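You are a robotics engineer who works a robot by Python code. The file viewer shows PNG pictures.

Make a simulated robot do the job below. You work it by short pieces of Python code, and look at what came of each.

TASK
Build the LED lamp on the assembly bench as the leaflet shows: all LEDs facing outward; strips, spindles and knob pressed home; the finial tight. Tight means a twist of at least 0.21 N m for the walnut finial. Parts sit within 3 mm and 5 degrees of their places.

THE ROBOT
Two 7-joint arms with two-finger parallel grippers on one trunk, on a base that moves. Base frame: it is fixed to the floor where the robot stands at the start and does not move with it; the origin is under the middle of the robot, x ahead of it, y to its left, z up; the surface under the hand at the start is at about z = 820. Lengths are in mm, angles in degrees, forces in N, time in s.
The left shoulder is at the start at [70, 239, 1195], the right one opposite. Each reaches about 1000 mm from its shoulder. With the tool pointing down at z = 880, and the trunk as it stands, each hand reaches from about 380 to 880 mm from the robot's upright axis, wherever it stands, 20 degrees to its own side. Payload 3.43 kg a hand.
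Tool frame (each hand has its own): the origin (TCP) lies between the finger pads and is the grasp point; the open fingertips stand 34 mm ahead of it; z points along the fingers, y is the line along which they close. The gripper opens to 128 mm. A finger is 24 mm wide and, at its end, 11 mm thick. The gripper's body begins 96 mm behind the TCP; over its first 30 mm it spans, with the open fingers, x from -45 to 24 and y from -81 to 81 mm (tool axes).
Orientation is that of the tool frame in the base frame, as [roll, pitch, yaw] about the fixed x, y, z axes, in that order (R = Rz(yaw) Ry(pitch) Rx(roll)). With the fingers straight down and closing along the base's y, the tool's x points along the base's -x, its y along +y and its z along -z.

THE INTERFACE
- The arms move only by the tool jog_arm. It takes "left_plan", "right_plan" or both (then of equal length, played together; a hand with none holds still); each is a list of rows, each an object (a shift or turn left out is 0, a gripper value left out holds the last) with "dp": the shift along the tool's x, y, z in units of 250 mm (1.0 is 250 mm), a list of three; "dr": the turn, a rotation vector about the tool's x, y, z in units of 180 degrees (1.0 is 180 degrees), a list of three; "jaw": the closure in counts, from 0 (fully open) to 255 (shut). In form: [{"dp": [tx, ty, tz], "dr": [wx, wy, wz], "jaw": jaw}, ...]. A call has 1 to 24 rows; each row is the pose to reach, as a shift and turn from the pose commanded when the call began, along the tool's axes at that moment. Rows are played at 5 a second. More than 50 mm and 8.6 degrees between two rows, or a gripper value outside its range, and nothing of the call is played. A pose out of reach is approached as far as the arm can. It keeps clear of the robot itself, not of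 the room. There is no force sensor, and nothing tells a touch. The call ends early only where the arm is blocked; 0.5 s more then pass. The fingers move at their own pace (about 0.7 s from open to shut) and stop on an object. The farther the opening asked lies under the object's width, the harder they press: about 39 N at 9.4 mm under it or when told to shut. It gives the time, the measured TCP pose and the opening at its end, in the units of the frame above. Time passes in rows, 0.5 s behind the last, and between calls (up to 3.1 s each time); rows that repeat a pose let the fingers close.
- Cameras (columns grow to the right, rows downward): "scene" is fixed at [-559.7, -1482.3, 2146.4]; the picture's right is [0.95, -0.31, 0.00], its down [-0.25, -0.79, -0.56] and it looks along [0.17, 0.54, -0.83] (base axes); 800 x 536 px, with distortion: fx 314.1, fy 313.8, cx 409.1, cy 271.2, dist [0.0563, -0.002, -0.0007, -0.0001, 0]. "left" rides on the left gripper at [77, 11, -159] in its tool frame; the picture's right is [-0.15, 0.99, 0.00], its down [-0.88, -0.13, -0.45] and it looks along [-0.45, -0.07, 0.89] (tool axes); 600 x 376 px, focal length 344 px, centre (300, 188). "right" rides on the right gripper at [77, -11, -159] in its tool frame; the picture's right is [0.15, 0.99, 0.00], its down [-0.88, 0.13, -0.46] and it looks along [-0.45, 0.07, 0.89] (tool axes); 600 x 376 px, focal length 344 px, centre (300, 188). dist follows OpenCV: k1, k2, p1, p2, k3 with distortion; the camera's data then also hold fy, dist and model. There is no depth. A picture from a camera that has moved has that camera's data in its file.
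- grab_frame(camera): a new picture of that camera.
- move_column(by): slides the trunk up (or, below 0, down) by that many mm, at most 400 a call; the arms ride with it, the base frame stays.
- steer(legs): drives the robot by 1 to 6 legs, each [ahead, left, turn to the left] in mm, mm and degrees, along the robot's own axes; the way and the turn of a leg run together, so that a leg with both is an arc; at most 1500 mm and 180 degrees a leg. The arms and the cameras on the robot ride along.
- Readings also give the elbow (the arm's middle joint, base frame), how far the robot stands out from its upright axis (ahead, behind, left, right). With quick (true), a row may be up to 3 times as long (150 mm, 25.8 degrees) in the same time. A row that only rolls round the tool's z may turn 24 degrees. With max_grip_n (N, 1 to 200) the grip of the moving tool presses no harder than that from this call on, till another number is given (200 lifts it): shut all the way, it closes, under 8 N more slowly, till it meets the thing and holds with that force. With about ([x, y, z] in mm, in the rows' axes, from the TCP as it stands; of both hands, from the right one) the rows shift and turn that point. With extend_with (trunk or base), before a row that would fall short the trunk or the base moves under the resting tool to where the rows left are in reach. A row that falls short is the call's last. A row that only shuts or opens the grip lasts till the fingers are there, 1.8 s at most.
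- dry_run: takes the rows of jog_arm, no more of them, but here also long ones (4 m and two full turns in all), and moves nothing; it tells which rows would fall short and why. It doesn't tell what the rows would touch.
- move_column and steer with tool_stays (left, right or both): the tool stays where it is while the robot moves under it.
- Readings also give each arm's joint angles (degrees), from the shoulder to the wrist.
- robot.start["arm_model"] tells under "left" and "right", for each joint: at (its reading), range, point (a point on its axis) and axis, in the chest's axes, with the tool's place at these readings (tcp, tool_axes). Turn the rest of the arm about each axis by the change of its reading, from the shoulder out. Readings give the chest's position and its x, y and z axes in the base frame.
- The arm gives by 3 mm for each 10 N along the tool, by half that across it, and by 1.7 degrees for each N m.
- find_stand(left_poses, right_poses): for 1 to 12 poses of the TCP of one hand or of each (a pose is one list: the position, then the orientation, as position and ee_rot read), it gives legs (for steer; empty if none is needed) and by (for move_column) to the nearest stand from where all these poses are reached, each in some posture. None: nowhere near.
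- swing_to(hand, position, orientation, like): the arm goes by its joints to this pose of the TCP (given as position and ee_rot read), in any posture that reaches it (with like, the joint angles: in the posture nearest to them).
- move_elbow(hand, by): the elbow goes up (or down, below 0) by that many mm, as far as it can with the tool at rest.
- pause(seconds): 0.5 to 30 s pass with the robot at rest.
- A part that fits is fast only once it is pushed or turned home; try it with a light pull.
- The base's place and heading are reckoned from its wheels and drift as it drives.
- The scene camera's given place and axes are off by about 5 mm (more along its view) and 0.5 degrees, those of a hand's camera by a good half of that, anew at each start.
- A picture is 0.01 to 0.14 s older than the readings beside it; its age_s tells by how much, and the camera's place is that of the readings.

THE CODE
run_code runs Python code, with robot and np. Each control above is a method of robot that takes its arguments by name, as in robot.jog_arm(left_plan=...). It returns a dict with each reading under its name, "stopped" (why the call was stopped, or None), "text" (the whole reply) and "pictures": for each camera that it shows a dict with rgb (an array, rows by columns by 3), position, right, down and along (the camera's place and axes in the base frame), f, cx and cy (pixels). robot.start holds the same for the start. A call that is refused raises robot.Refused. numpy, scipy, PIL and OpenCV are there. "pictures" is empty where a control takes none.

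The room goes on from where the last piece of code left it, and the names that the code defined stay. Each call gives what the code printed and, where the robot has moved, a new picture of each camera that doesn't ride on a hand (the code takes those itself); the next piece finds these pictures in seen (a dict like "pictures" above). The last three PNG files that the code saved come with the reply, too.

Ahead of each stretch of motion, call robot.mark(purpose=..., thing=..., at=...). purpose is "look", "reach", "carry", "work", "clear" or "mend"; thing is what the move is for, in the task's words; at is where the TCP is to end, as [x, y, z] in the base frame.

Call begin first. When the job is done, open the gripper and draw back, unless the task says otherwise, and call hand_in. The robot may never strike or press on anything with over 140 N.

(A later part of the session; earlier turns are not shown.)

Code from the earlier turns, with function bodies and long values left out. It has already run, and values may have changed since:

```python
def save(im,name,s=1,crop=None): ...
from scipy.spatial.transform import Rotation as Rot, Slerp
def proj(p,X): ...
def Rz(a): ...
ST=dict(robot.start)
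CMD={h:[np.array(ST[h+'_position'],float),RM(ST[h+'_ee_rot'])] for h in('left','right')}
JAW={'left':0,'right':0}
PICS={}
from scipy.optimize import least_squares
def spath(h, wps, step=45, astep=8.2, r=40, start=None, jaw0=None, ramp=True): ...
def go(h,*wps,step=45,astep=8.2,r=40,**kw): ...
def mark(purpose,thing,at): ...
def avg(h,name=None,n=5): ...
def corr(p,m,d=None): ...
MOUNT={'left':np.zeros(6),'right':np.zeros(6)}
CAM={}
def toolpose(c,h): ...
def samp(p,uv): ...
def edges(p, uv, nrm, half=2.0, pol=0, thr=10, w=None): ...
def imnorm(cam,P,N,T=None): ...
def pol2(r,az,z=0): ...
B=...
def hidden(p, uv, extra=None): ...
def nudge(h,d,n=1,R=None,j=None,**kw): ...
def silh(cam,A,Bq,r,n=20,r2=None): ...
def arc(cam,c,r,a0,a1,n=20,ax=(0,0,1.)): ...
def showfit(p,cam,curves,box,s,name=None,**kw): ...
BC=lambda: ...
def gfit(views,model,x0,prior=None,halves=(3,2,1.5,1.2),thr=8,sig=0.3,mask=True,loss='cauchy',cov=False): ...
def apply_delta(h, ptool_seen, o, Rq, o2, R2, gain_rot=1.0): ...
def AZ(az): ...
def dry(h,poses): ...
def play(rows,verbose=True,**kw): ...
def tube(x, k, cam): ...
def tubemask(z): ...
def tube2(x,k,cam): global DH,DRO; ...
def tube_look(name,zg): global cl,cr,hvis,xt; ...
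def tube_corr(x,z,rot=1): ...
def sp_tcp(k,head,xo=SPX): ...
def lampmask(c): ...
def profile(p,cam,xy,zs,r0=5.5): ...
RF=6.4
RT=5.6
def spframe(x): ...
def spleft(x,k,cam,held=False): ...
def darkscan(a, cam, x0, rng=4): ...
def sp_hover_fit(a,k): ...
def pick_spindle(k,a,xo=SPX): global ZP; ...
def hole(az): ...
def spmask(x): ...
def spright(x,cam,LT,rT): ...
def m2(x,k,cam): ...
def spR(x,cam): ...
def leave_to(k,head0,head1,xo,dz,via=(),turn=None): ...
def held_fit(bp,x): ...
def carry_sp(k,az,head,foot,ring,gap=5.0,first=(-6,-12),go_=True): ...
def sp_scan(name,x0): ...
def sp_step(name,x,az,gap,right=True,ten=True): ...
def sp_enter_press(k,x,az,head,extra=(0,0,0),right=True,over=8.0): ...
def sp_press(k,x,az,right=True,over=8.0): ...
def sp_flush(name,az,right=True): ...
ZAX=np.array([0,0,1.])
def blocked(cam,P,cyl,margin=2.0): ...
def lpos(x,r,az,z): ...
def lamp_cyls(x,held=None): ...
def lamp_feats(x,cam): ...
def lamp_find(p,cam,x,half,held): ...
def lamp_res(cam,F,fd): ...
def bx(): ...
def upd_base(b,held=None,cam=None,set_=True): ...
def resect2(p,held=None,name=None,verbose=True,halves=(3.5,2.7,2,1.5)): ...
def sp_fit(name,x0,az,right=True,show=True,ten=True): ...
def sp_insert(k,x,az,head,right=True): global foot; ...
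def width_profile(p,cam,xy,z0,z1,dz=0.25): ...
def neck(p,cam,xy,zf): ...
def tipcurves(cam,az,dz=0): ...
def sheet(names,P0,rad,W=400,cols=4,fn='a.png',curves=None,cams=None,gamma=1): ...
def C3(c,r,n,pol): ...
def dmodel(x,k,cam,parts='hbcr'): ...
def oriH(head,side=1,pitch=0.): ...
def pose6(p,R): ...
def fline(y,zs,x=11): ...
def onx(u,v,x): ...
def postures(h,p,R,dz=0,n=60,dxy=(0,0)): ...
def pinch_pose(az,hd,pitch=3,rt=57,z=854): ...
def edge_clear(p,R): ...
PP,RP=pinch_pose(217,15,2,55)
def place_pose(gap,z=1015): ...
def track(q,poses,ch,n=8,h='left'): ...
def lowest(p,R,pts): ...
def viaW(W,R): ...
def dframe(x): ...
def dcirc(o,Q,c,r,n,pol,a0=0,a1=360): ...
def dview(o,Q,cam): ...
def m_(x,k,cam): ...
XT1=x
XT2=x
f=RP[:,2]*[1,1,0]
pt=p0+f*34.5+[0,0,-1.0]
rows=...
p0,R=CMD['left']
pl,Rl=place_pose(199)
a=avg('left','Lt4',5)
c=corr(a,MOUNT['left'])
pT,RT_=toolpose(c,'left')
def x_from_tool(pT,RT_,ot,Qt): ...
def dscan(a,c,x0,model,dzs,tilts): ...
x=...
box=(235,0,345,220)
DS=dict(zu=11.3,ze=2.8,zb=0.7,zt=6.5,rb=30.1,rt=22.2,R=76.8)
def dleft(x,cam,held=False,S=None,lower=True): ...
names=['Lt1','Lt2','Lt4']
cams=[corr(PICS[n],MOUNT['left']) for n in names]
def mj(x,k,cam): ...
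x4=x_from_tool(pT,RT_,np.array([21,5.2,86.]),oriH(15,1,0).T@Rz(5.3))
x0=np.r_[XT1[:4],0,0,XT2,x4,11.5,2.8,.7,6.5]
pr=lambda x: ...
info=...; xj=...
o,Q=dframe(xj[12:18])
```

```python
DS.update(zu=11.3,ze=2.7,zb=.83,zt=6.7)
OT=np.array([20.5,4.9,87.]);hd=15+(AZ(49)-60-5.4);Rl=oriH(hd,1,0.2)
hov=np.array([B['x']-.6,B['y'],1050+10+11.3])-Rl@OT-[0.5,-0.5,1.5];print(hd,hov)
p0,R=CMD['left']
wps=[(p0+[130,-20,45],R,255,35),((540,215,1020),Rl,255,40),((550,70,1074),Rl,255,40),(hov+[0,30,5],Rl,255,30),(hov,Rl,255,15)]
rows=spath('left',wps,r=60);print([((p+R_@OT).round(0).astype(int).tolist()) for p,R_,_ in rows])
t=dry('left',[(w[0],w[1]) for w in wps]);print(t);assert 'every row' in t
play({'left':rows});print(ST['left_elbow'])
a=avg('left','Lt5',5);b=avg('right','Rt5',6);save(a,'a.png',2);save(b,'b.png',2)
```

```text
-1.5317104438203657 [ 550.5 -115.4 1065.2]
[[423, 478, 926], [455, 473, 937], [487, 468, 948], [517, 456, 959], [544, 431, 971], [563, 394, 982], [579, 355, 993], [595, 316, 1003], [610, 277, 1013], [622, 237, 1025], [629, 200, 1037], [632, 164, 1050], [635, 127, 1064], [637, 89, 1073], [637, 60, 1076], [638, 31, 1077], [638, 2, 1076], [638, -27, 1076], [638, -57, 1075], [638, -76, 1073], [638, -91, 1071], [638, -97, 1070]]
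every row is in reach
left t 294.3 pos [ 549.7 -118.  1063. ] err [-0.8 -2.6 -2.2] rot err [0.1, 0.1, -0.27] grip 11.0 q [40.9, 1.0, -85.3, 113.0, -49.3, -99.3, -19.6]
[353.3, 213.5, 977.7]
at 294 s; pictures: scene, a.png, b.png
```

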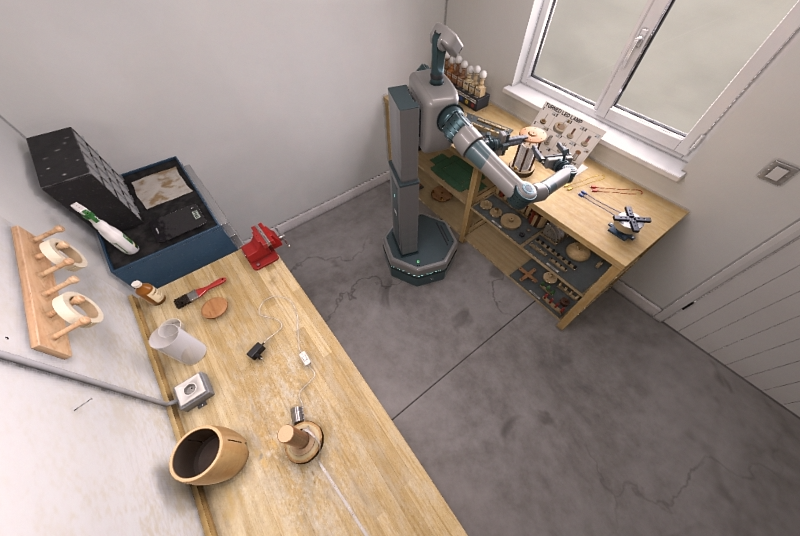

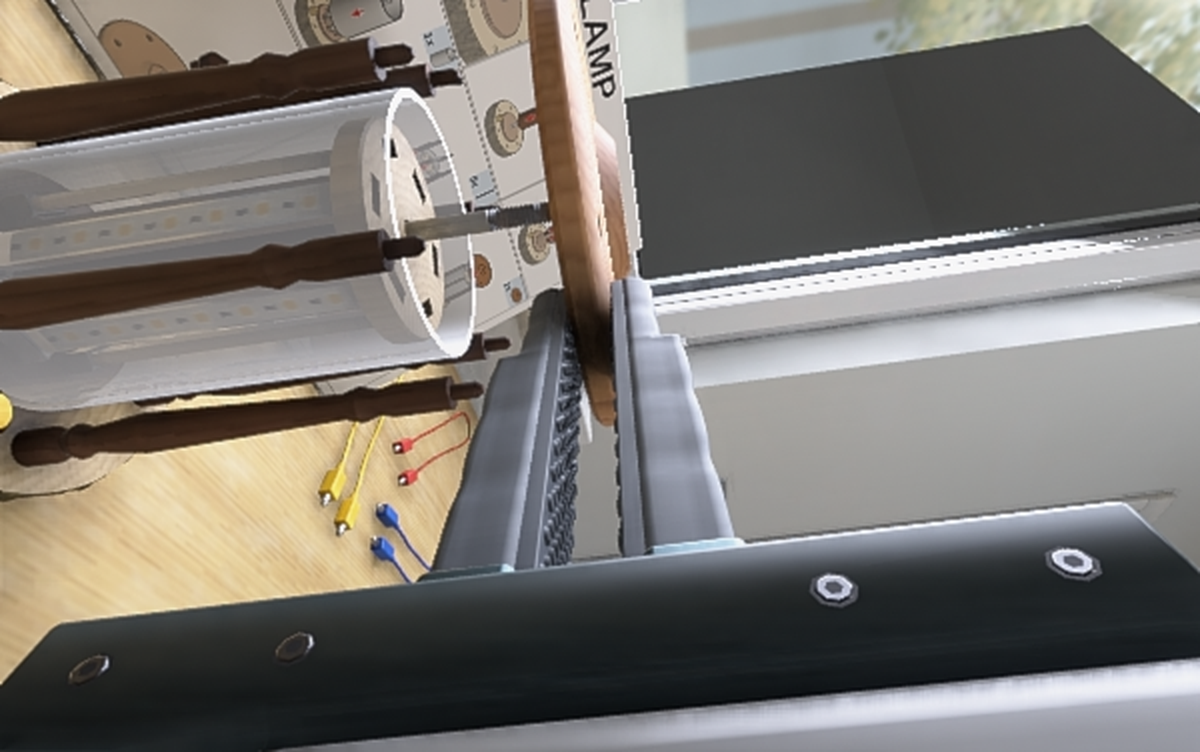

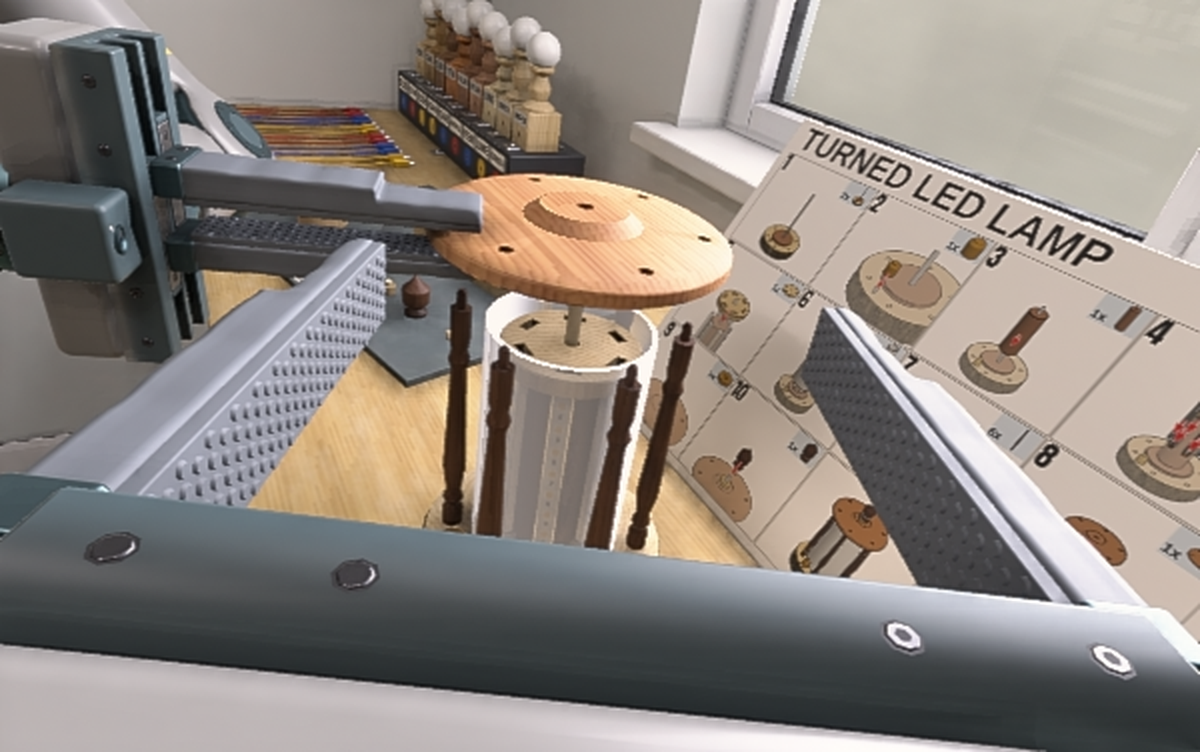

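```python
ZS=1009.3;RROD=3.95;SAZ=(229,289,349,49,109,169)
def top_feats(cam,zs=None,rod=True):
    zs=ZS if zs is None else zs;x=bx();o=[]
    for az in SAZ:
        T=lpos(x,B['Rh'],az,zs)
        o+=[(*s_,1,az) for s_ in silh(cam,T-19*ZAX,T-2*ZAX,RT,8)]+[(*s_,1,az) for s_ in silh(cam,T+3.2*ZAX,T+7.5*ZAX,2.7,3)]
        o+=[(*arc(cam,T,RT,112,140,3),1,az),(*arc(cam,T,RT,220,248,3),1,az)]
        H=lpos(x,B['Rh'],az,B['z']);o+=[(*s_,1,az) for s_ in silh(cam,H+2*ZAX,H+13*ZAX,RF+.1,4)]
    C=np.array([x[0],x[1],0])
    if rod: o+=[(*s_,0,'rod') for s_ in silh(cam,C+1001*ZAX,C+1024*ZAX,RROD,14)]
    return o
def top_find(p,cam,half,occ):
    x=bx();cy={'dif':(np.array([x[0],x[1],0]),47.0,853,1008),'rod':(np.array([x[0],x[1],0]),4,853,1050)}
    for az in SAZ: cy[az]=(lpos(x,B['Rh'],az,0),6.3,853,1008);cy[(az,'t')]=(lpos(x,B['Rh'],az,0),2.7,1008,1020)
    for i,e in enumerate(occ): cy['e%d'%i]=e
    fd=[]
    for P,N,T,pol,own in top_feats(cam):
        uv,nr=imnorm(cam,P,N,T);off,ok,g=edges(p,uv,nr,half,pol,9);ok&=~hidden(p,uv)
        for k,c_ in cy.items():
            if k==own or k==(own,'t'): continue
            if own=='rod' and k=='dif':
                v=cam['position'];t=47.4/np.linalg.norm(v[:2]-P[:,:2],axis=1);ok&=(P[:,2]+t*(v[2]-P[:,2]))>1011;continue
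            ok&=~blocked(cam,P,c_,1.2)
        fd.append((np.where(ok)[0],(uv+off[:,None]*nr)[ok],nr[ok]))
    return fd
def resect_top(p,occ=(),name=None,d0=None,halves=(3.5,2.7,2,1.5),verbose=True):
    m=MOUNT[p['hand']];d=np.zeros(6) if d0 is None else np.array(d0,float)
    if d0 is None:
        best=None;F=top_feats(corr(p,m));c0=corr(p,m);e1=c0['right'];e2=c0['down']
        for u in np.arange(-5,5.1,1):
            for v in np.arange(-5,5.1,1):
                dd=np.r_[u*e1+v*e2,0,0,0];cam=corr(p,m,dd);s_=0
                for P,N,T,pol,own in F:
                    if pol==1:
                        uv,nr=imnorm(cam,P,N,T);ok=~hidden_cache(p,uv);s_+=(samp(p,uv+nr)-samp(p,uv-nr)).mean(1).clip(-20,30)[ok].sum()
                if best is None or s_>best[0]: best=(s_,dd)
        d=best[1]
    for half in halves:
        cam=corr(p,m,d);fd=top_find(p,cam,half,occ);F=top_feats(cam)
        s=least_squares(lambda d:np.r_[lamp_res(corr(p,m,d),F,fd)/.4,d/np.array([2,2,2,.12,.12,.25])],d,loss='cauchy');d=s.x
    cam=corr(p,m,d);r=lamp_res(cam,F,fd);cam['d']=d;cam['fd']=fd;cam['F']=F;cam['med']=np.median(np.abs(r))
    if verbose: print('resect',p['hand'],d.round(2).tolist(),'n',len(r),'med',cam['med'].round(2),'sd',np.sqrt(np.diag(np.linalg.pinv(s.jac.T@s.jac))).round(2).tolist())
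    if name: CAM[name]=cam
    return cam
def hidden_cache(p,uv):
    if '_hm' not in p:
        U,V_=np.meshgrid(np.arange(600)+.5,np.arange(376)+.5);p['_hm']=hidden(p,np.c_[U.ravel(),V_.ravel()]).reshape(376,600)
    out=(uv[:,0]<2)|(uv[:,0]>598)|(uv[:,1]<2)|(uv[:,1]>374)
    return out|p['_hm'][np.clip(uv[:,1].astype(int),0,375),np.clip(uv[:,0].astype(int),0,599)]
occ=[(BC(),77,1058,1070)]
cl=resect_top(a,occ,'Lt5');cr=resect_top(b,occ,'Rt5')
def showtop(p,cam,box,s,name,rot=0,extra=None,gamma=.7):
    I=showfit(p,cam,[(F_[0][f[0]],) for F_,f in zip(cam['F'],cam['fd']) if len(f[0])]+(extra or []),box,s,gamma=gamma).rotate(rot,expand=True);I.save(name)
showtop(a,cl,(130,0,330,220),6,'a.png',90);showtop(b,cr,(205,80,375,280),6,'b.png')
```

```text
resect left [0.15, 1.27, 1.82, 0.07, 0.46, -0.05] n 134 med 0.21 sd [0.3, 0.28, 0.73, 0.08, 0.16, 0.06]
resect right [1.78, -1.46, 1.32, 0.02, -0.09, -0.14] n 141 med 0.11 sd [0.5, 0.49, 0.61, 0.11, 0.06, 0.09]
at 294 s; pictures: a.png, b.png
```

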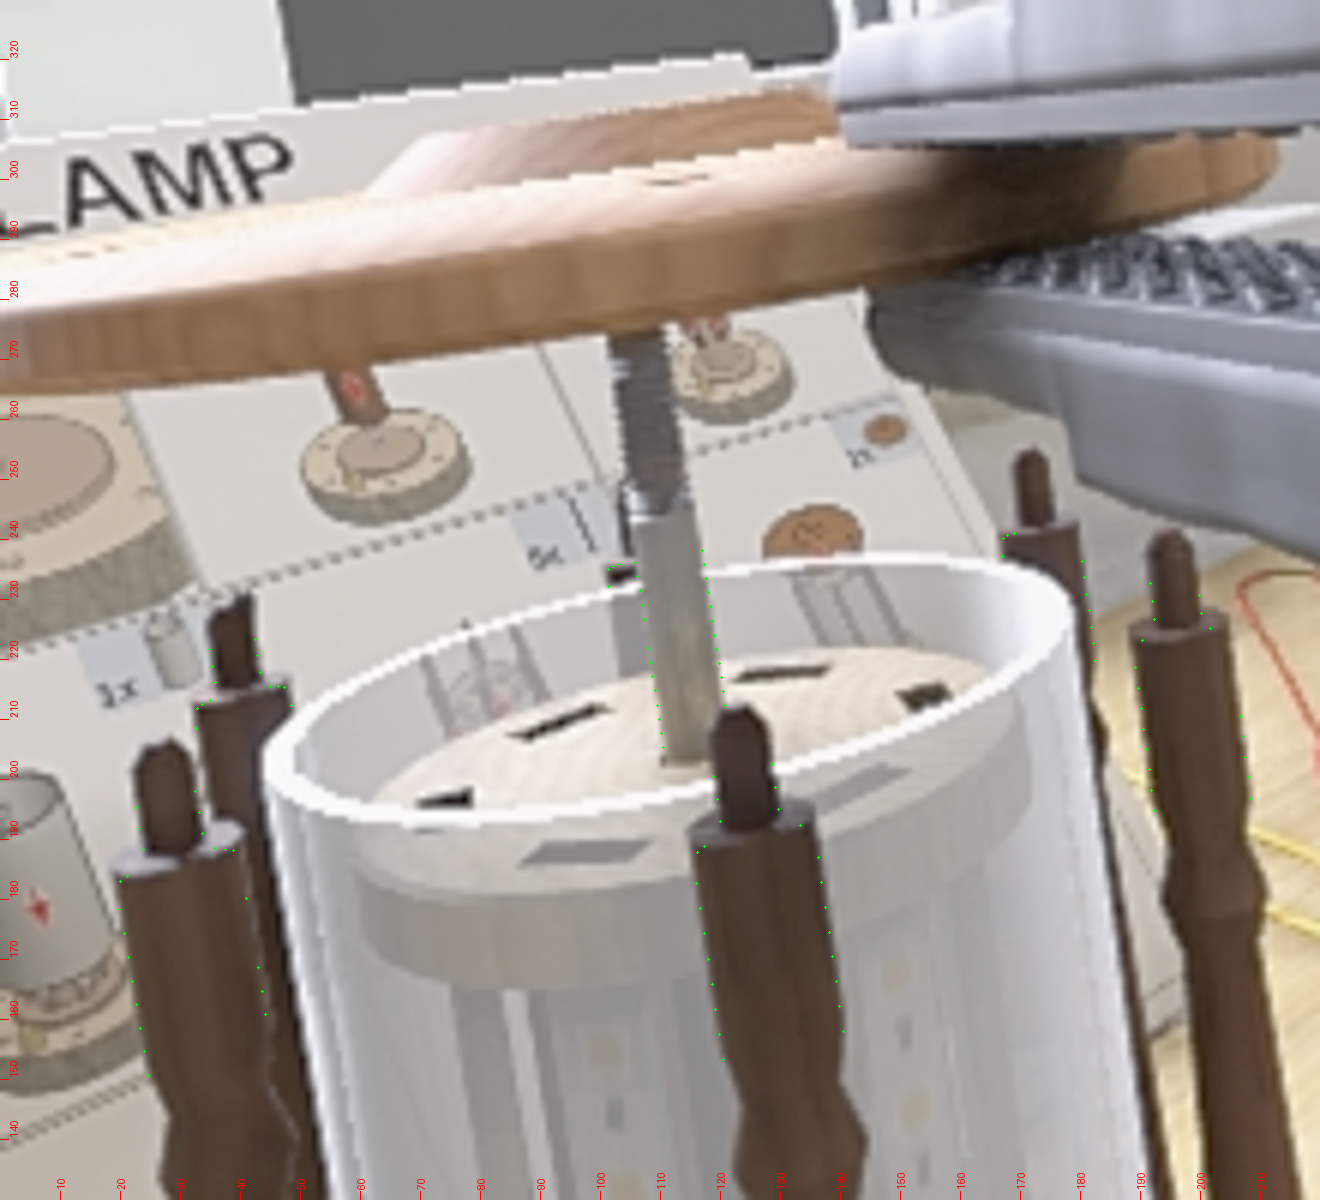

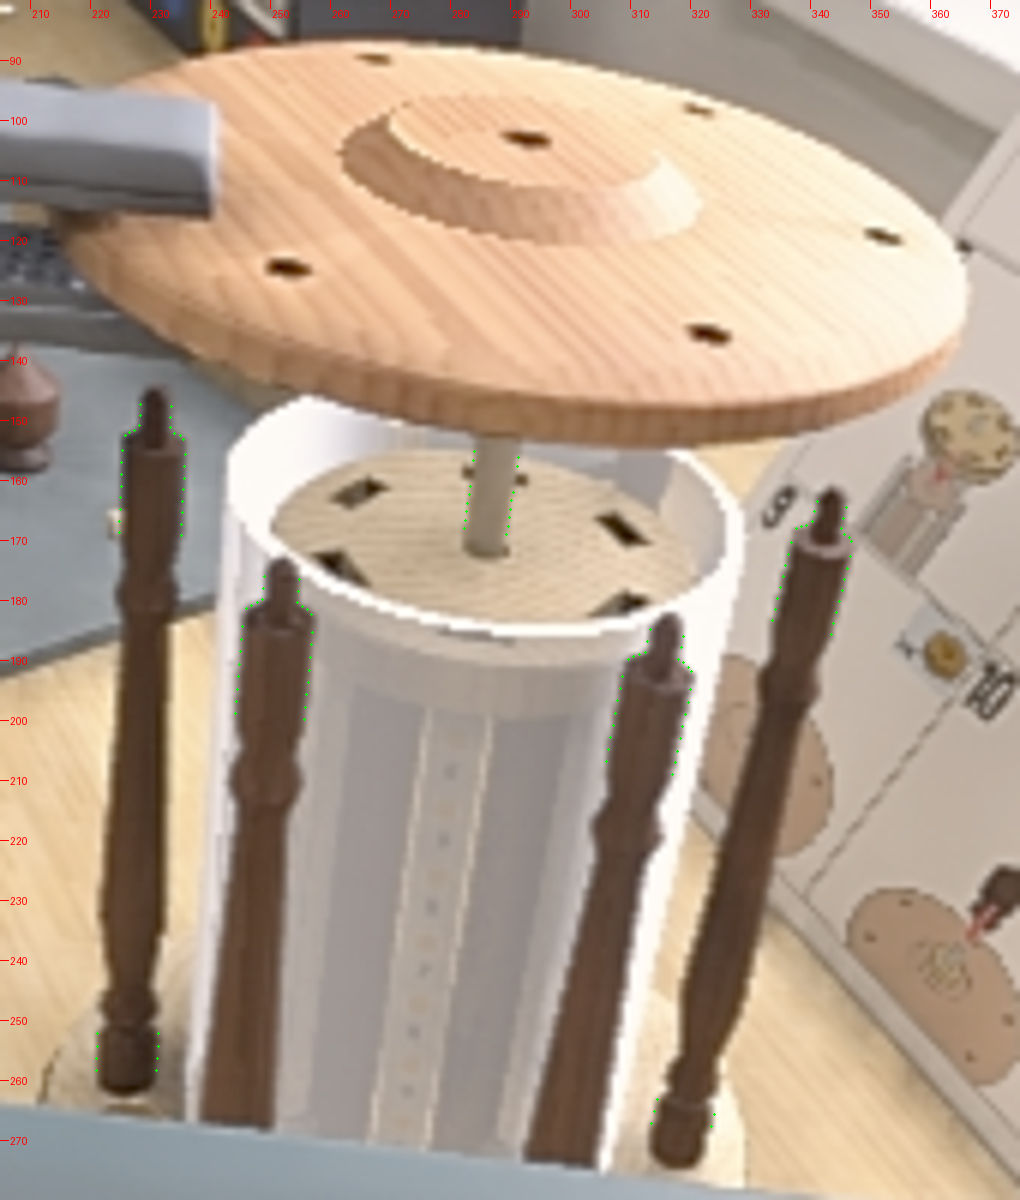

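```python
LTT=11.0
def tipf(cam,T):
    v=cam['position']-T;s=np.cross(ZAX,v);s/=np.linalg.norm(s);t=np.array([-.5,0,.5])[:,None];return (T+t*s,np.tile(ZAX,(3,1)),np.tile(s,(3,1)))
def top_feats(cam,zs=None,rod=True):
    zs=ZS if zs is None else zs;x=bx();o=[]
    for az in SAZ:
        T=lpos(x,B['Rh'],az,zs)
        o+=[(*s_,1,az) for s_ in silh(cam,T-19*ZAX,T-2*ZAX,5.72,8)]+[(*s_,1,az) for s_ in silh(cam,T+3.2*ZAX,T+7.5*ZAX,2.8,3)]
        o+=[(*tipf(cam,T+LTT*ZAX),1,az)]
        H=lpos(x,B['Rh'],az,B['z']);o+=[(*s_,1,az) for s_ in silh(cam,H+2*ZAX,H+13*ZAX,RF+.1,4)]
    C=np.array([x[0],x[1],0])
    if rod: o+=[(*s_,0,'rod') for s_ in silh(cam,C+1001*ZAX,C+1024*ZAX,RROD,14)]
    return o
cl=resect_top(a,occ,'Lt5');cr=resect_top(b,occ,'Rt5')
def resid(cam):
    return [(F_[4],len(f[0]),round(float(np.median(((proj(cam,F_[0][f[0]])-f[1])*f[2]).sum(1))),2)) for F_,f in zip(cam['F'],cam['fd']) if len(f[0])]
print(resid(cl));print(resid(cr))
def dright(x,cam,S=None):
    S=S or DS;o,Q=dframe(x);az=dview(o,Q,cam);n=Q[:,2]
    m=[dcirc(o,Q,pol2(61.43,60*i,0),3.5,12,1) for i in (0,1,2,4,5)]+[dcirc(o,Q,[0,0,S['zt']],4.4,14,1)]
    m+=[dcirc(o,Q,[0,0,S['zb']],S['rb'],16,1,az-95,az-10),dcirc(o,Q,[0,0,S['zt']],S['rt'],14,-1,az-90,az-10)]
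    m+=[dcirc(o,Q,[0,0,-S['ze']],S['R'],24,-1,az-20,az+60)]
    return m
def disc_fit(a,b,cl,cr,x0,show=True):
    mm=lambda x,k,cam: dleft(x,cam,True) if k==0 else dright(x,cam)
    x,info=gfit([(a,cl),(b,cr)],mm,x0,halves=(3.5,2.5,2,1.5,1.2),thr=6,cov=True,mask=False);print(x.round(2).tolist());[print(' ',i) for i in info]
    pT,RT_=toolpose(cl,'left');o,Q=dframe(x);print('disc in tool',(RT_.T@(o-pT)).round(2).tolist(),(RT_.T@Q[:,2]).round(4).tolist(),'seen-cmd',(pT-CMD['left'][0]).round(1))
    u=o-Q[:,2]*DS['zu'];print('underside centre - axis',(u-BC()*[1,1,0]).round(2).tolist(),'yaw err',round((x[3]-AZ(49)+30)%60-30,2))
    if show: showtop(a,cl,(130,0,330,220),6,'a.png',90,mm(x,0,cl));showtop(b,cr,(205,80,375,220),7,'b.png',0,mm(x,1,cr))
    return x
pT,RT_=toolpose(cl,'left');x0=x_from_tool(pT,RT_,OT,oriH(15,1,0).T@Rz(5.4));print(x0)
x=disc_fit(a,b,cl,cr,x0)
```

```text
resect left [-0.66, 1.88, -2.35, -0.14, -0.05, -0.12] n 120 med 0.16 sd [0.25, 0.23, 0.5, 0.08, 0.12, 0.05]
resect right [1.72, -1.94, 0.78, 0.13, -0.12, -0.13] n 129 med 0.12 sd [0.51, 0.87, 1.19, 0.23, 0.07, 0.09]
[(229, 8, -0.18), (229, 4, -0.05), (229, 2, 0.17), (229, 1, 0.02), (229, 4, -0.18), (229, 4, -0.02), (289, 1, -0.07), (289, 7, 0.01), (289, 4, -0.01), (349, 1, 0.1), (349, 3, -0.04), (49, 1, -0.1), (49, 1, -0.17), (49, 3, 0.11), (49, 3, -0.05), (49, 3, 0.2), (109, 8, 0.13), (109, 5, 0.56), (109, 3, 0.08), (109, 3, 0.15), (109, 3, 0.02), (169, 8, -0.11), (169, 8, -0.28), (169, 3, 0.08), (169, 3, -0.16), (169, 3, -0.21), ('rod', 12, 0.3), ('rod', 11, 0.14)]
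[(229, 8, -0.2), (229, 8, -0.04), (229, 3, 0.14), (229, 3, -0.07), (229, 3, -0.09), (289, 8, 0.04), (289, 8, 0.06), (289, 3, 0.17), (289, 3, 0.03), (289, 3, -0.24), (349, 8, 0.1), (349, 8, 0.02), (349, 3, 0.09), (349, 3, 0.23), (349, 3, 0.2), (349, 3, 0.11), (349, 2, 0.17), (169, 8, 0.08), (169, 8, -0.08), (169, 3, -0.05), (169, 3, 0.36), (169, 3, 0.16), (169, 4, 0.01), (169, 4, 0.1), ('rod', 8, 0.09), ('rod', 8, 0.19)]
[ 637.2  -98.5 1069.2  -11.4   -0.1    0.2]
[636.44, -98.48, 1068.88, -11.12, 0.25, 0.43]
  [(28, -0.64), (17, 0.21), (5, -0.46), (3, 0.1), (7, -0.47), (7, -0.48), (28, 0.17)]
  [(12, -0.02), (12, 0.06), (12, 0.0), (12, 0.12), (12, 0.06), (14, 0.18), (16, -0.08), (14, -0.2), (24, -0.2)]
  [0.11, 0.15, 0.06, 0.17, 0.05, 0.06]
disc in tool [20.53, 4.54, 86.22] [-0.0057, 1.0, 0.0036] seen-cmd [-0.9 -0.9 -0.5]
underside centre - axis [-2.8, -0.73, 1057.58] yaw err 0.02
at 294 s; pictures: a.png, b.png
```

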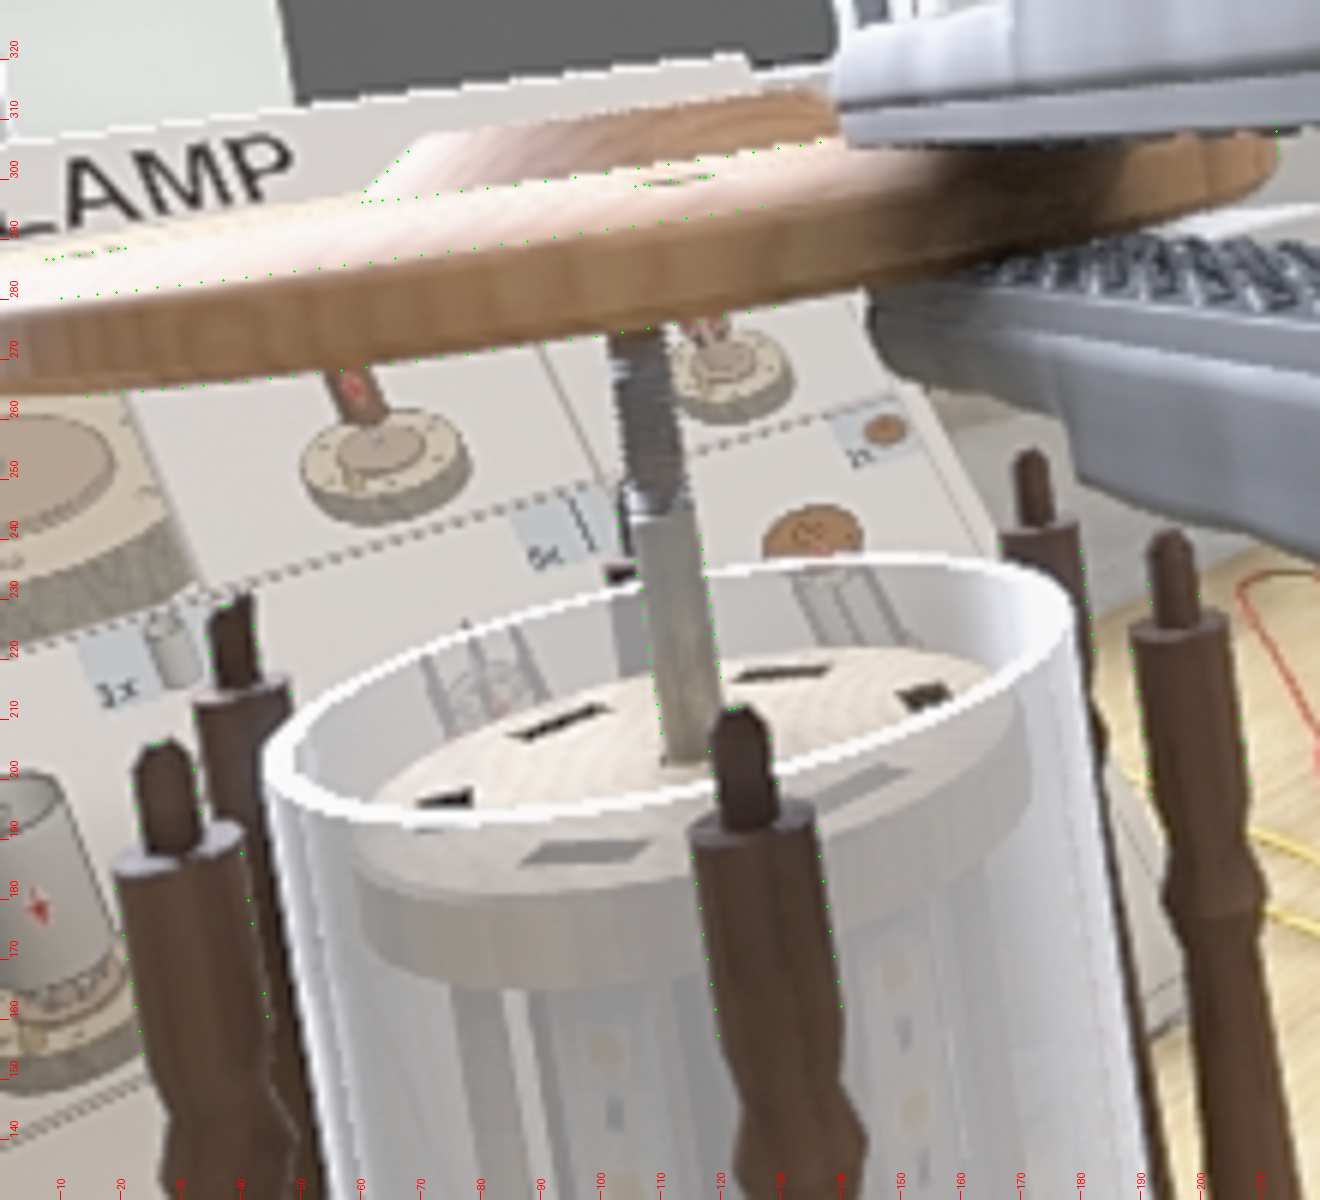

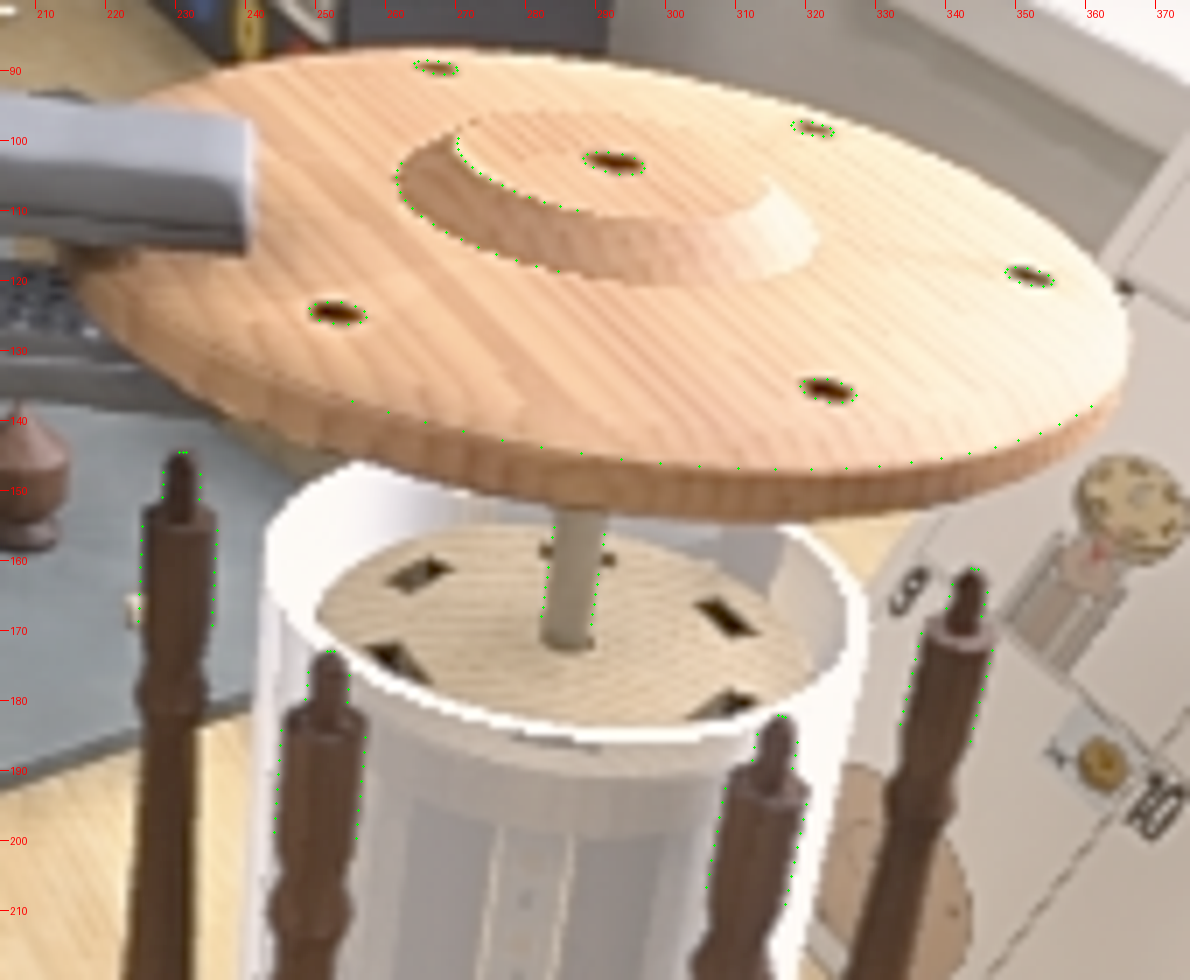

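```python
def disc_move(x,cl,zu,gain=1.0,n=1,pre=0):
    o,Q=dframe(x);pT,RT_=toolpose(cl,'left');yaw=x[3]-((x[3]-AZ(49)+30)%60-30)
    o2=np.array([B['x'],B['y'],zu+DS['zu']]);p,R=apply_delta('left',pT,o,Q,o2,Rz(yaw),gain);d=p-CMD['left'][0];print('move',d.round(2).tolist())
    return d,R
def disc_meas(name,zu,show=True):
    a=avg('left','L'+name,5);b=avg('right','R'+name,6);occ=[(BC(),77,zu,zu+12)]
    cl=resect_top(a,occ,'L'+name);cr=resect_top(b,occ,'R'+name,d0=CAM['Rt5']['d']+np.r_[PICS['Rt5']['position']-b['position'],0,0,0])
    pT,RT_=toolpose(cl,'left');x=disc_fit(a,b,cl,cr,x_from_tool(pT,RT_,OT,QT),show);return x,a,b,cl,cr
o,Q=dframe(x);pT,RT_=toolpose(cl,'left');OT=RT_.T@(o-pT);QT=RT_.T@Q
d,R=disc_move(x,cl,1052.5,.8);nudge('left',d,2,R)
x,a,b,cl,cr=disc_meas('t6',1052.5)
```

```text
move [2.73, 0.78, -5.54]
left t 295.1 pos [ 554.4 -114.9 1058.8] err [ 1.1 -0.3 -0.9] rot err [0.1, 0.15, -0.16] grip 11.0 q [40.7, 1.5, -85.4, 112.4, -49.7, -98.5, -18.7]
resect left [0.51, -0.05, -1.77, -0.09, 0.01, -0.0] n 107 med 0.15 sd [0.25, 0.23, 0.49, 0.08, 0.1, 0.06]
resect right [1.74, -2.07, 0.83, 0.13, -0.11, -0.14] n 125 med 0.11 sd [0.52, 0.86, 1.18, 0.23, 0.07, 0.09]
[639.59, -96.61, 1064.82, -11.14, 0.2, 0.13]
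  [(27, -0.55), (16, 0.1), (5, -0.13), (3, 0.19), (5, -0.44), (7, -0.52), (27, 0.26)]
  [(12, 0.01), (12, 0.0), (11, -0.01), (12, 0.06), (12, 0.07), (14, 0.2), (16, -0.21), (14, -0.08), (24, -0.13)]
  [0.09, 0.11, 0.05, 0.14, 0.05, 0.06]
disc in tool [20.64, 4.69, 85.93] [-0.0058, 1.0, 0.0011] seen-cmd [-0.2 -0.   0.6]
underside centre - axis [0.41, 1.13, 1053.52] yaw err -0.01
at 295 s; pictures: scene, a.png, b.png
```

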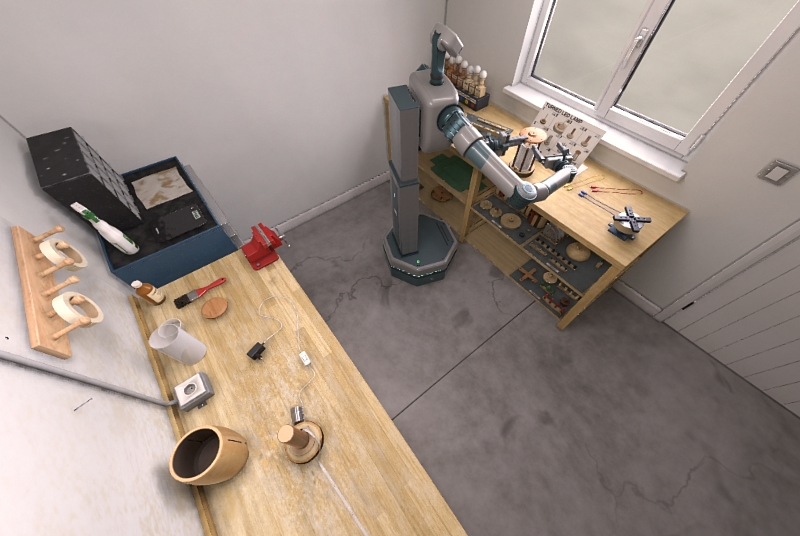

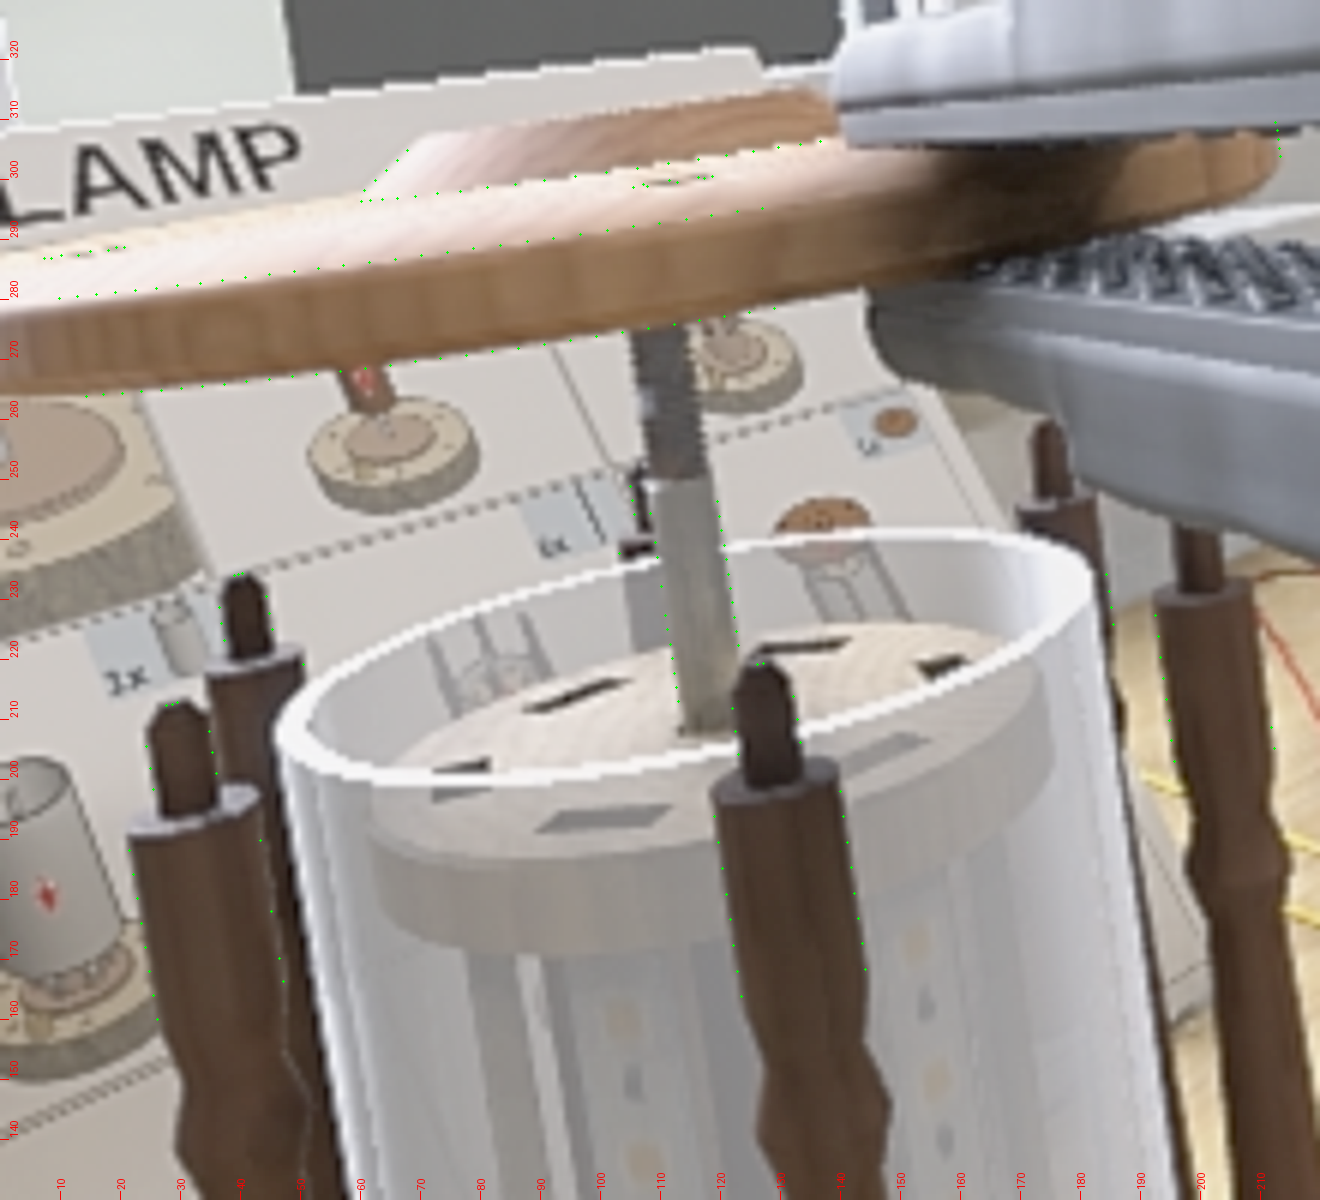

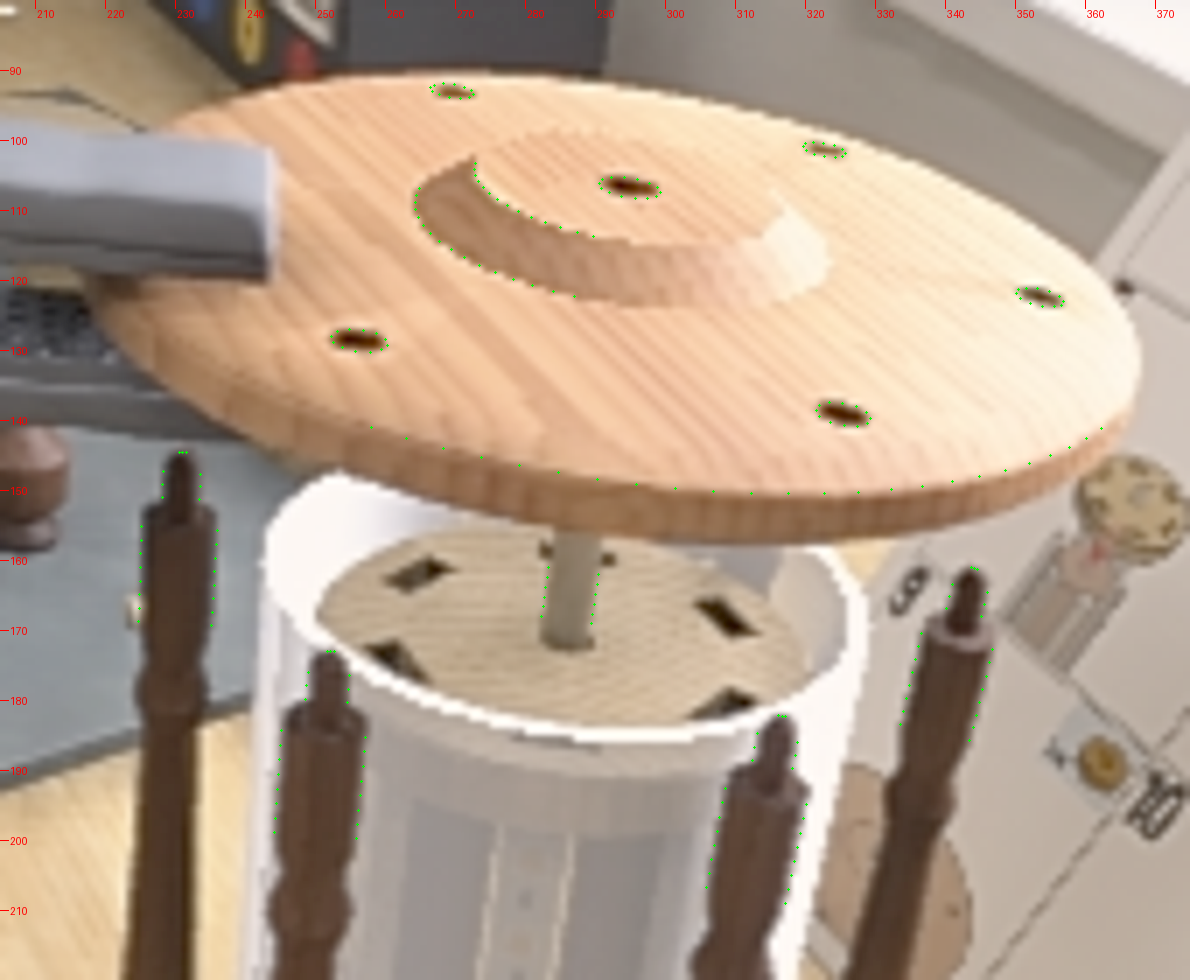

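```python
d,R=disc_move(x,cl,1046,.5);p0=CMD['left'][0];dl=d*[.9,.9,0]
play({'left':[(p0+dl+[0,0,d[2]*t],R,255) for t in(.1,.35,.68,1)]})
x,a,b,cl,cr=disc_meas('t7',1046)
```

```text
move [-0.43, -1.1, -7.59]
left t 296.3 pos [ 553.9 -116.9 1051.7] err [ 1.  -1.3 -0.4] rot err [0.19, -0.09, -0.16] grip 11.0 q [40.3, 1.7, -85.7, 111.5, -50.3, -97.8, -17.6]
resect left [0.06, 2.05, -1.15, -0.2, -0.0, -0.03] n 103 med 0.17 sd [0.26, 0.24, 0.4, 0.08, 0.09, 0.06]
resect right [1.89, -1.47, 1.11, 0.01, -0.09, -0.13] n 103 med 0.11 sd [0.52, 0.53, 0.59, 0.12, 0.07, 0.09]
[640.13, -96.97, 1058.1, -11.16, -0.14, -0.07]
  [(28, -0.6), (16, 0.13), (5, -0.33), (3, 0.25), (5, -0.39), (7, -0.45), (28, 0.23)]
  [(12, 0.04), (12, 0.06), (12, 0.04), (12, 0.13), (12, 0.12), (14, 0.19), (16, -0.16), (14, -0.02), (24, -0.11)]
  [0.09, 0.13, 0.05, 0.12, 0.06, 0.06]
disc in tool [20.57, 4.62, 85.99] [-0.0039, 1.0, 0.0031] seen-cmd [0.7 0.6 1.2]
underside centre - axis [1.0, 0.7, 1046.8] yaw err -0.03
at 296 s; pictures: scene, a.png, b.png
```

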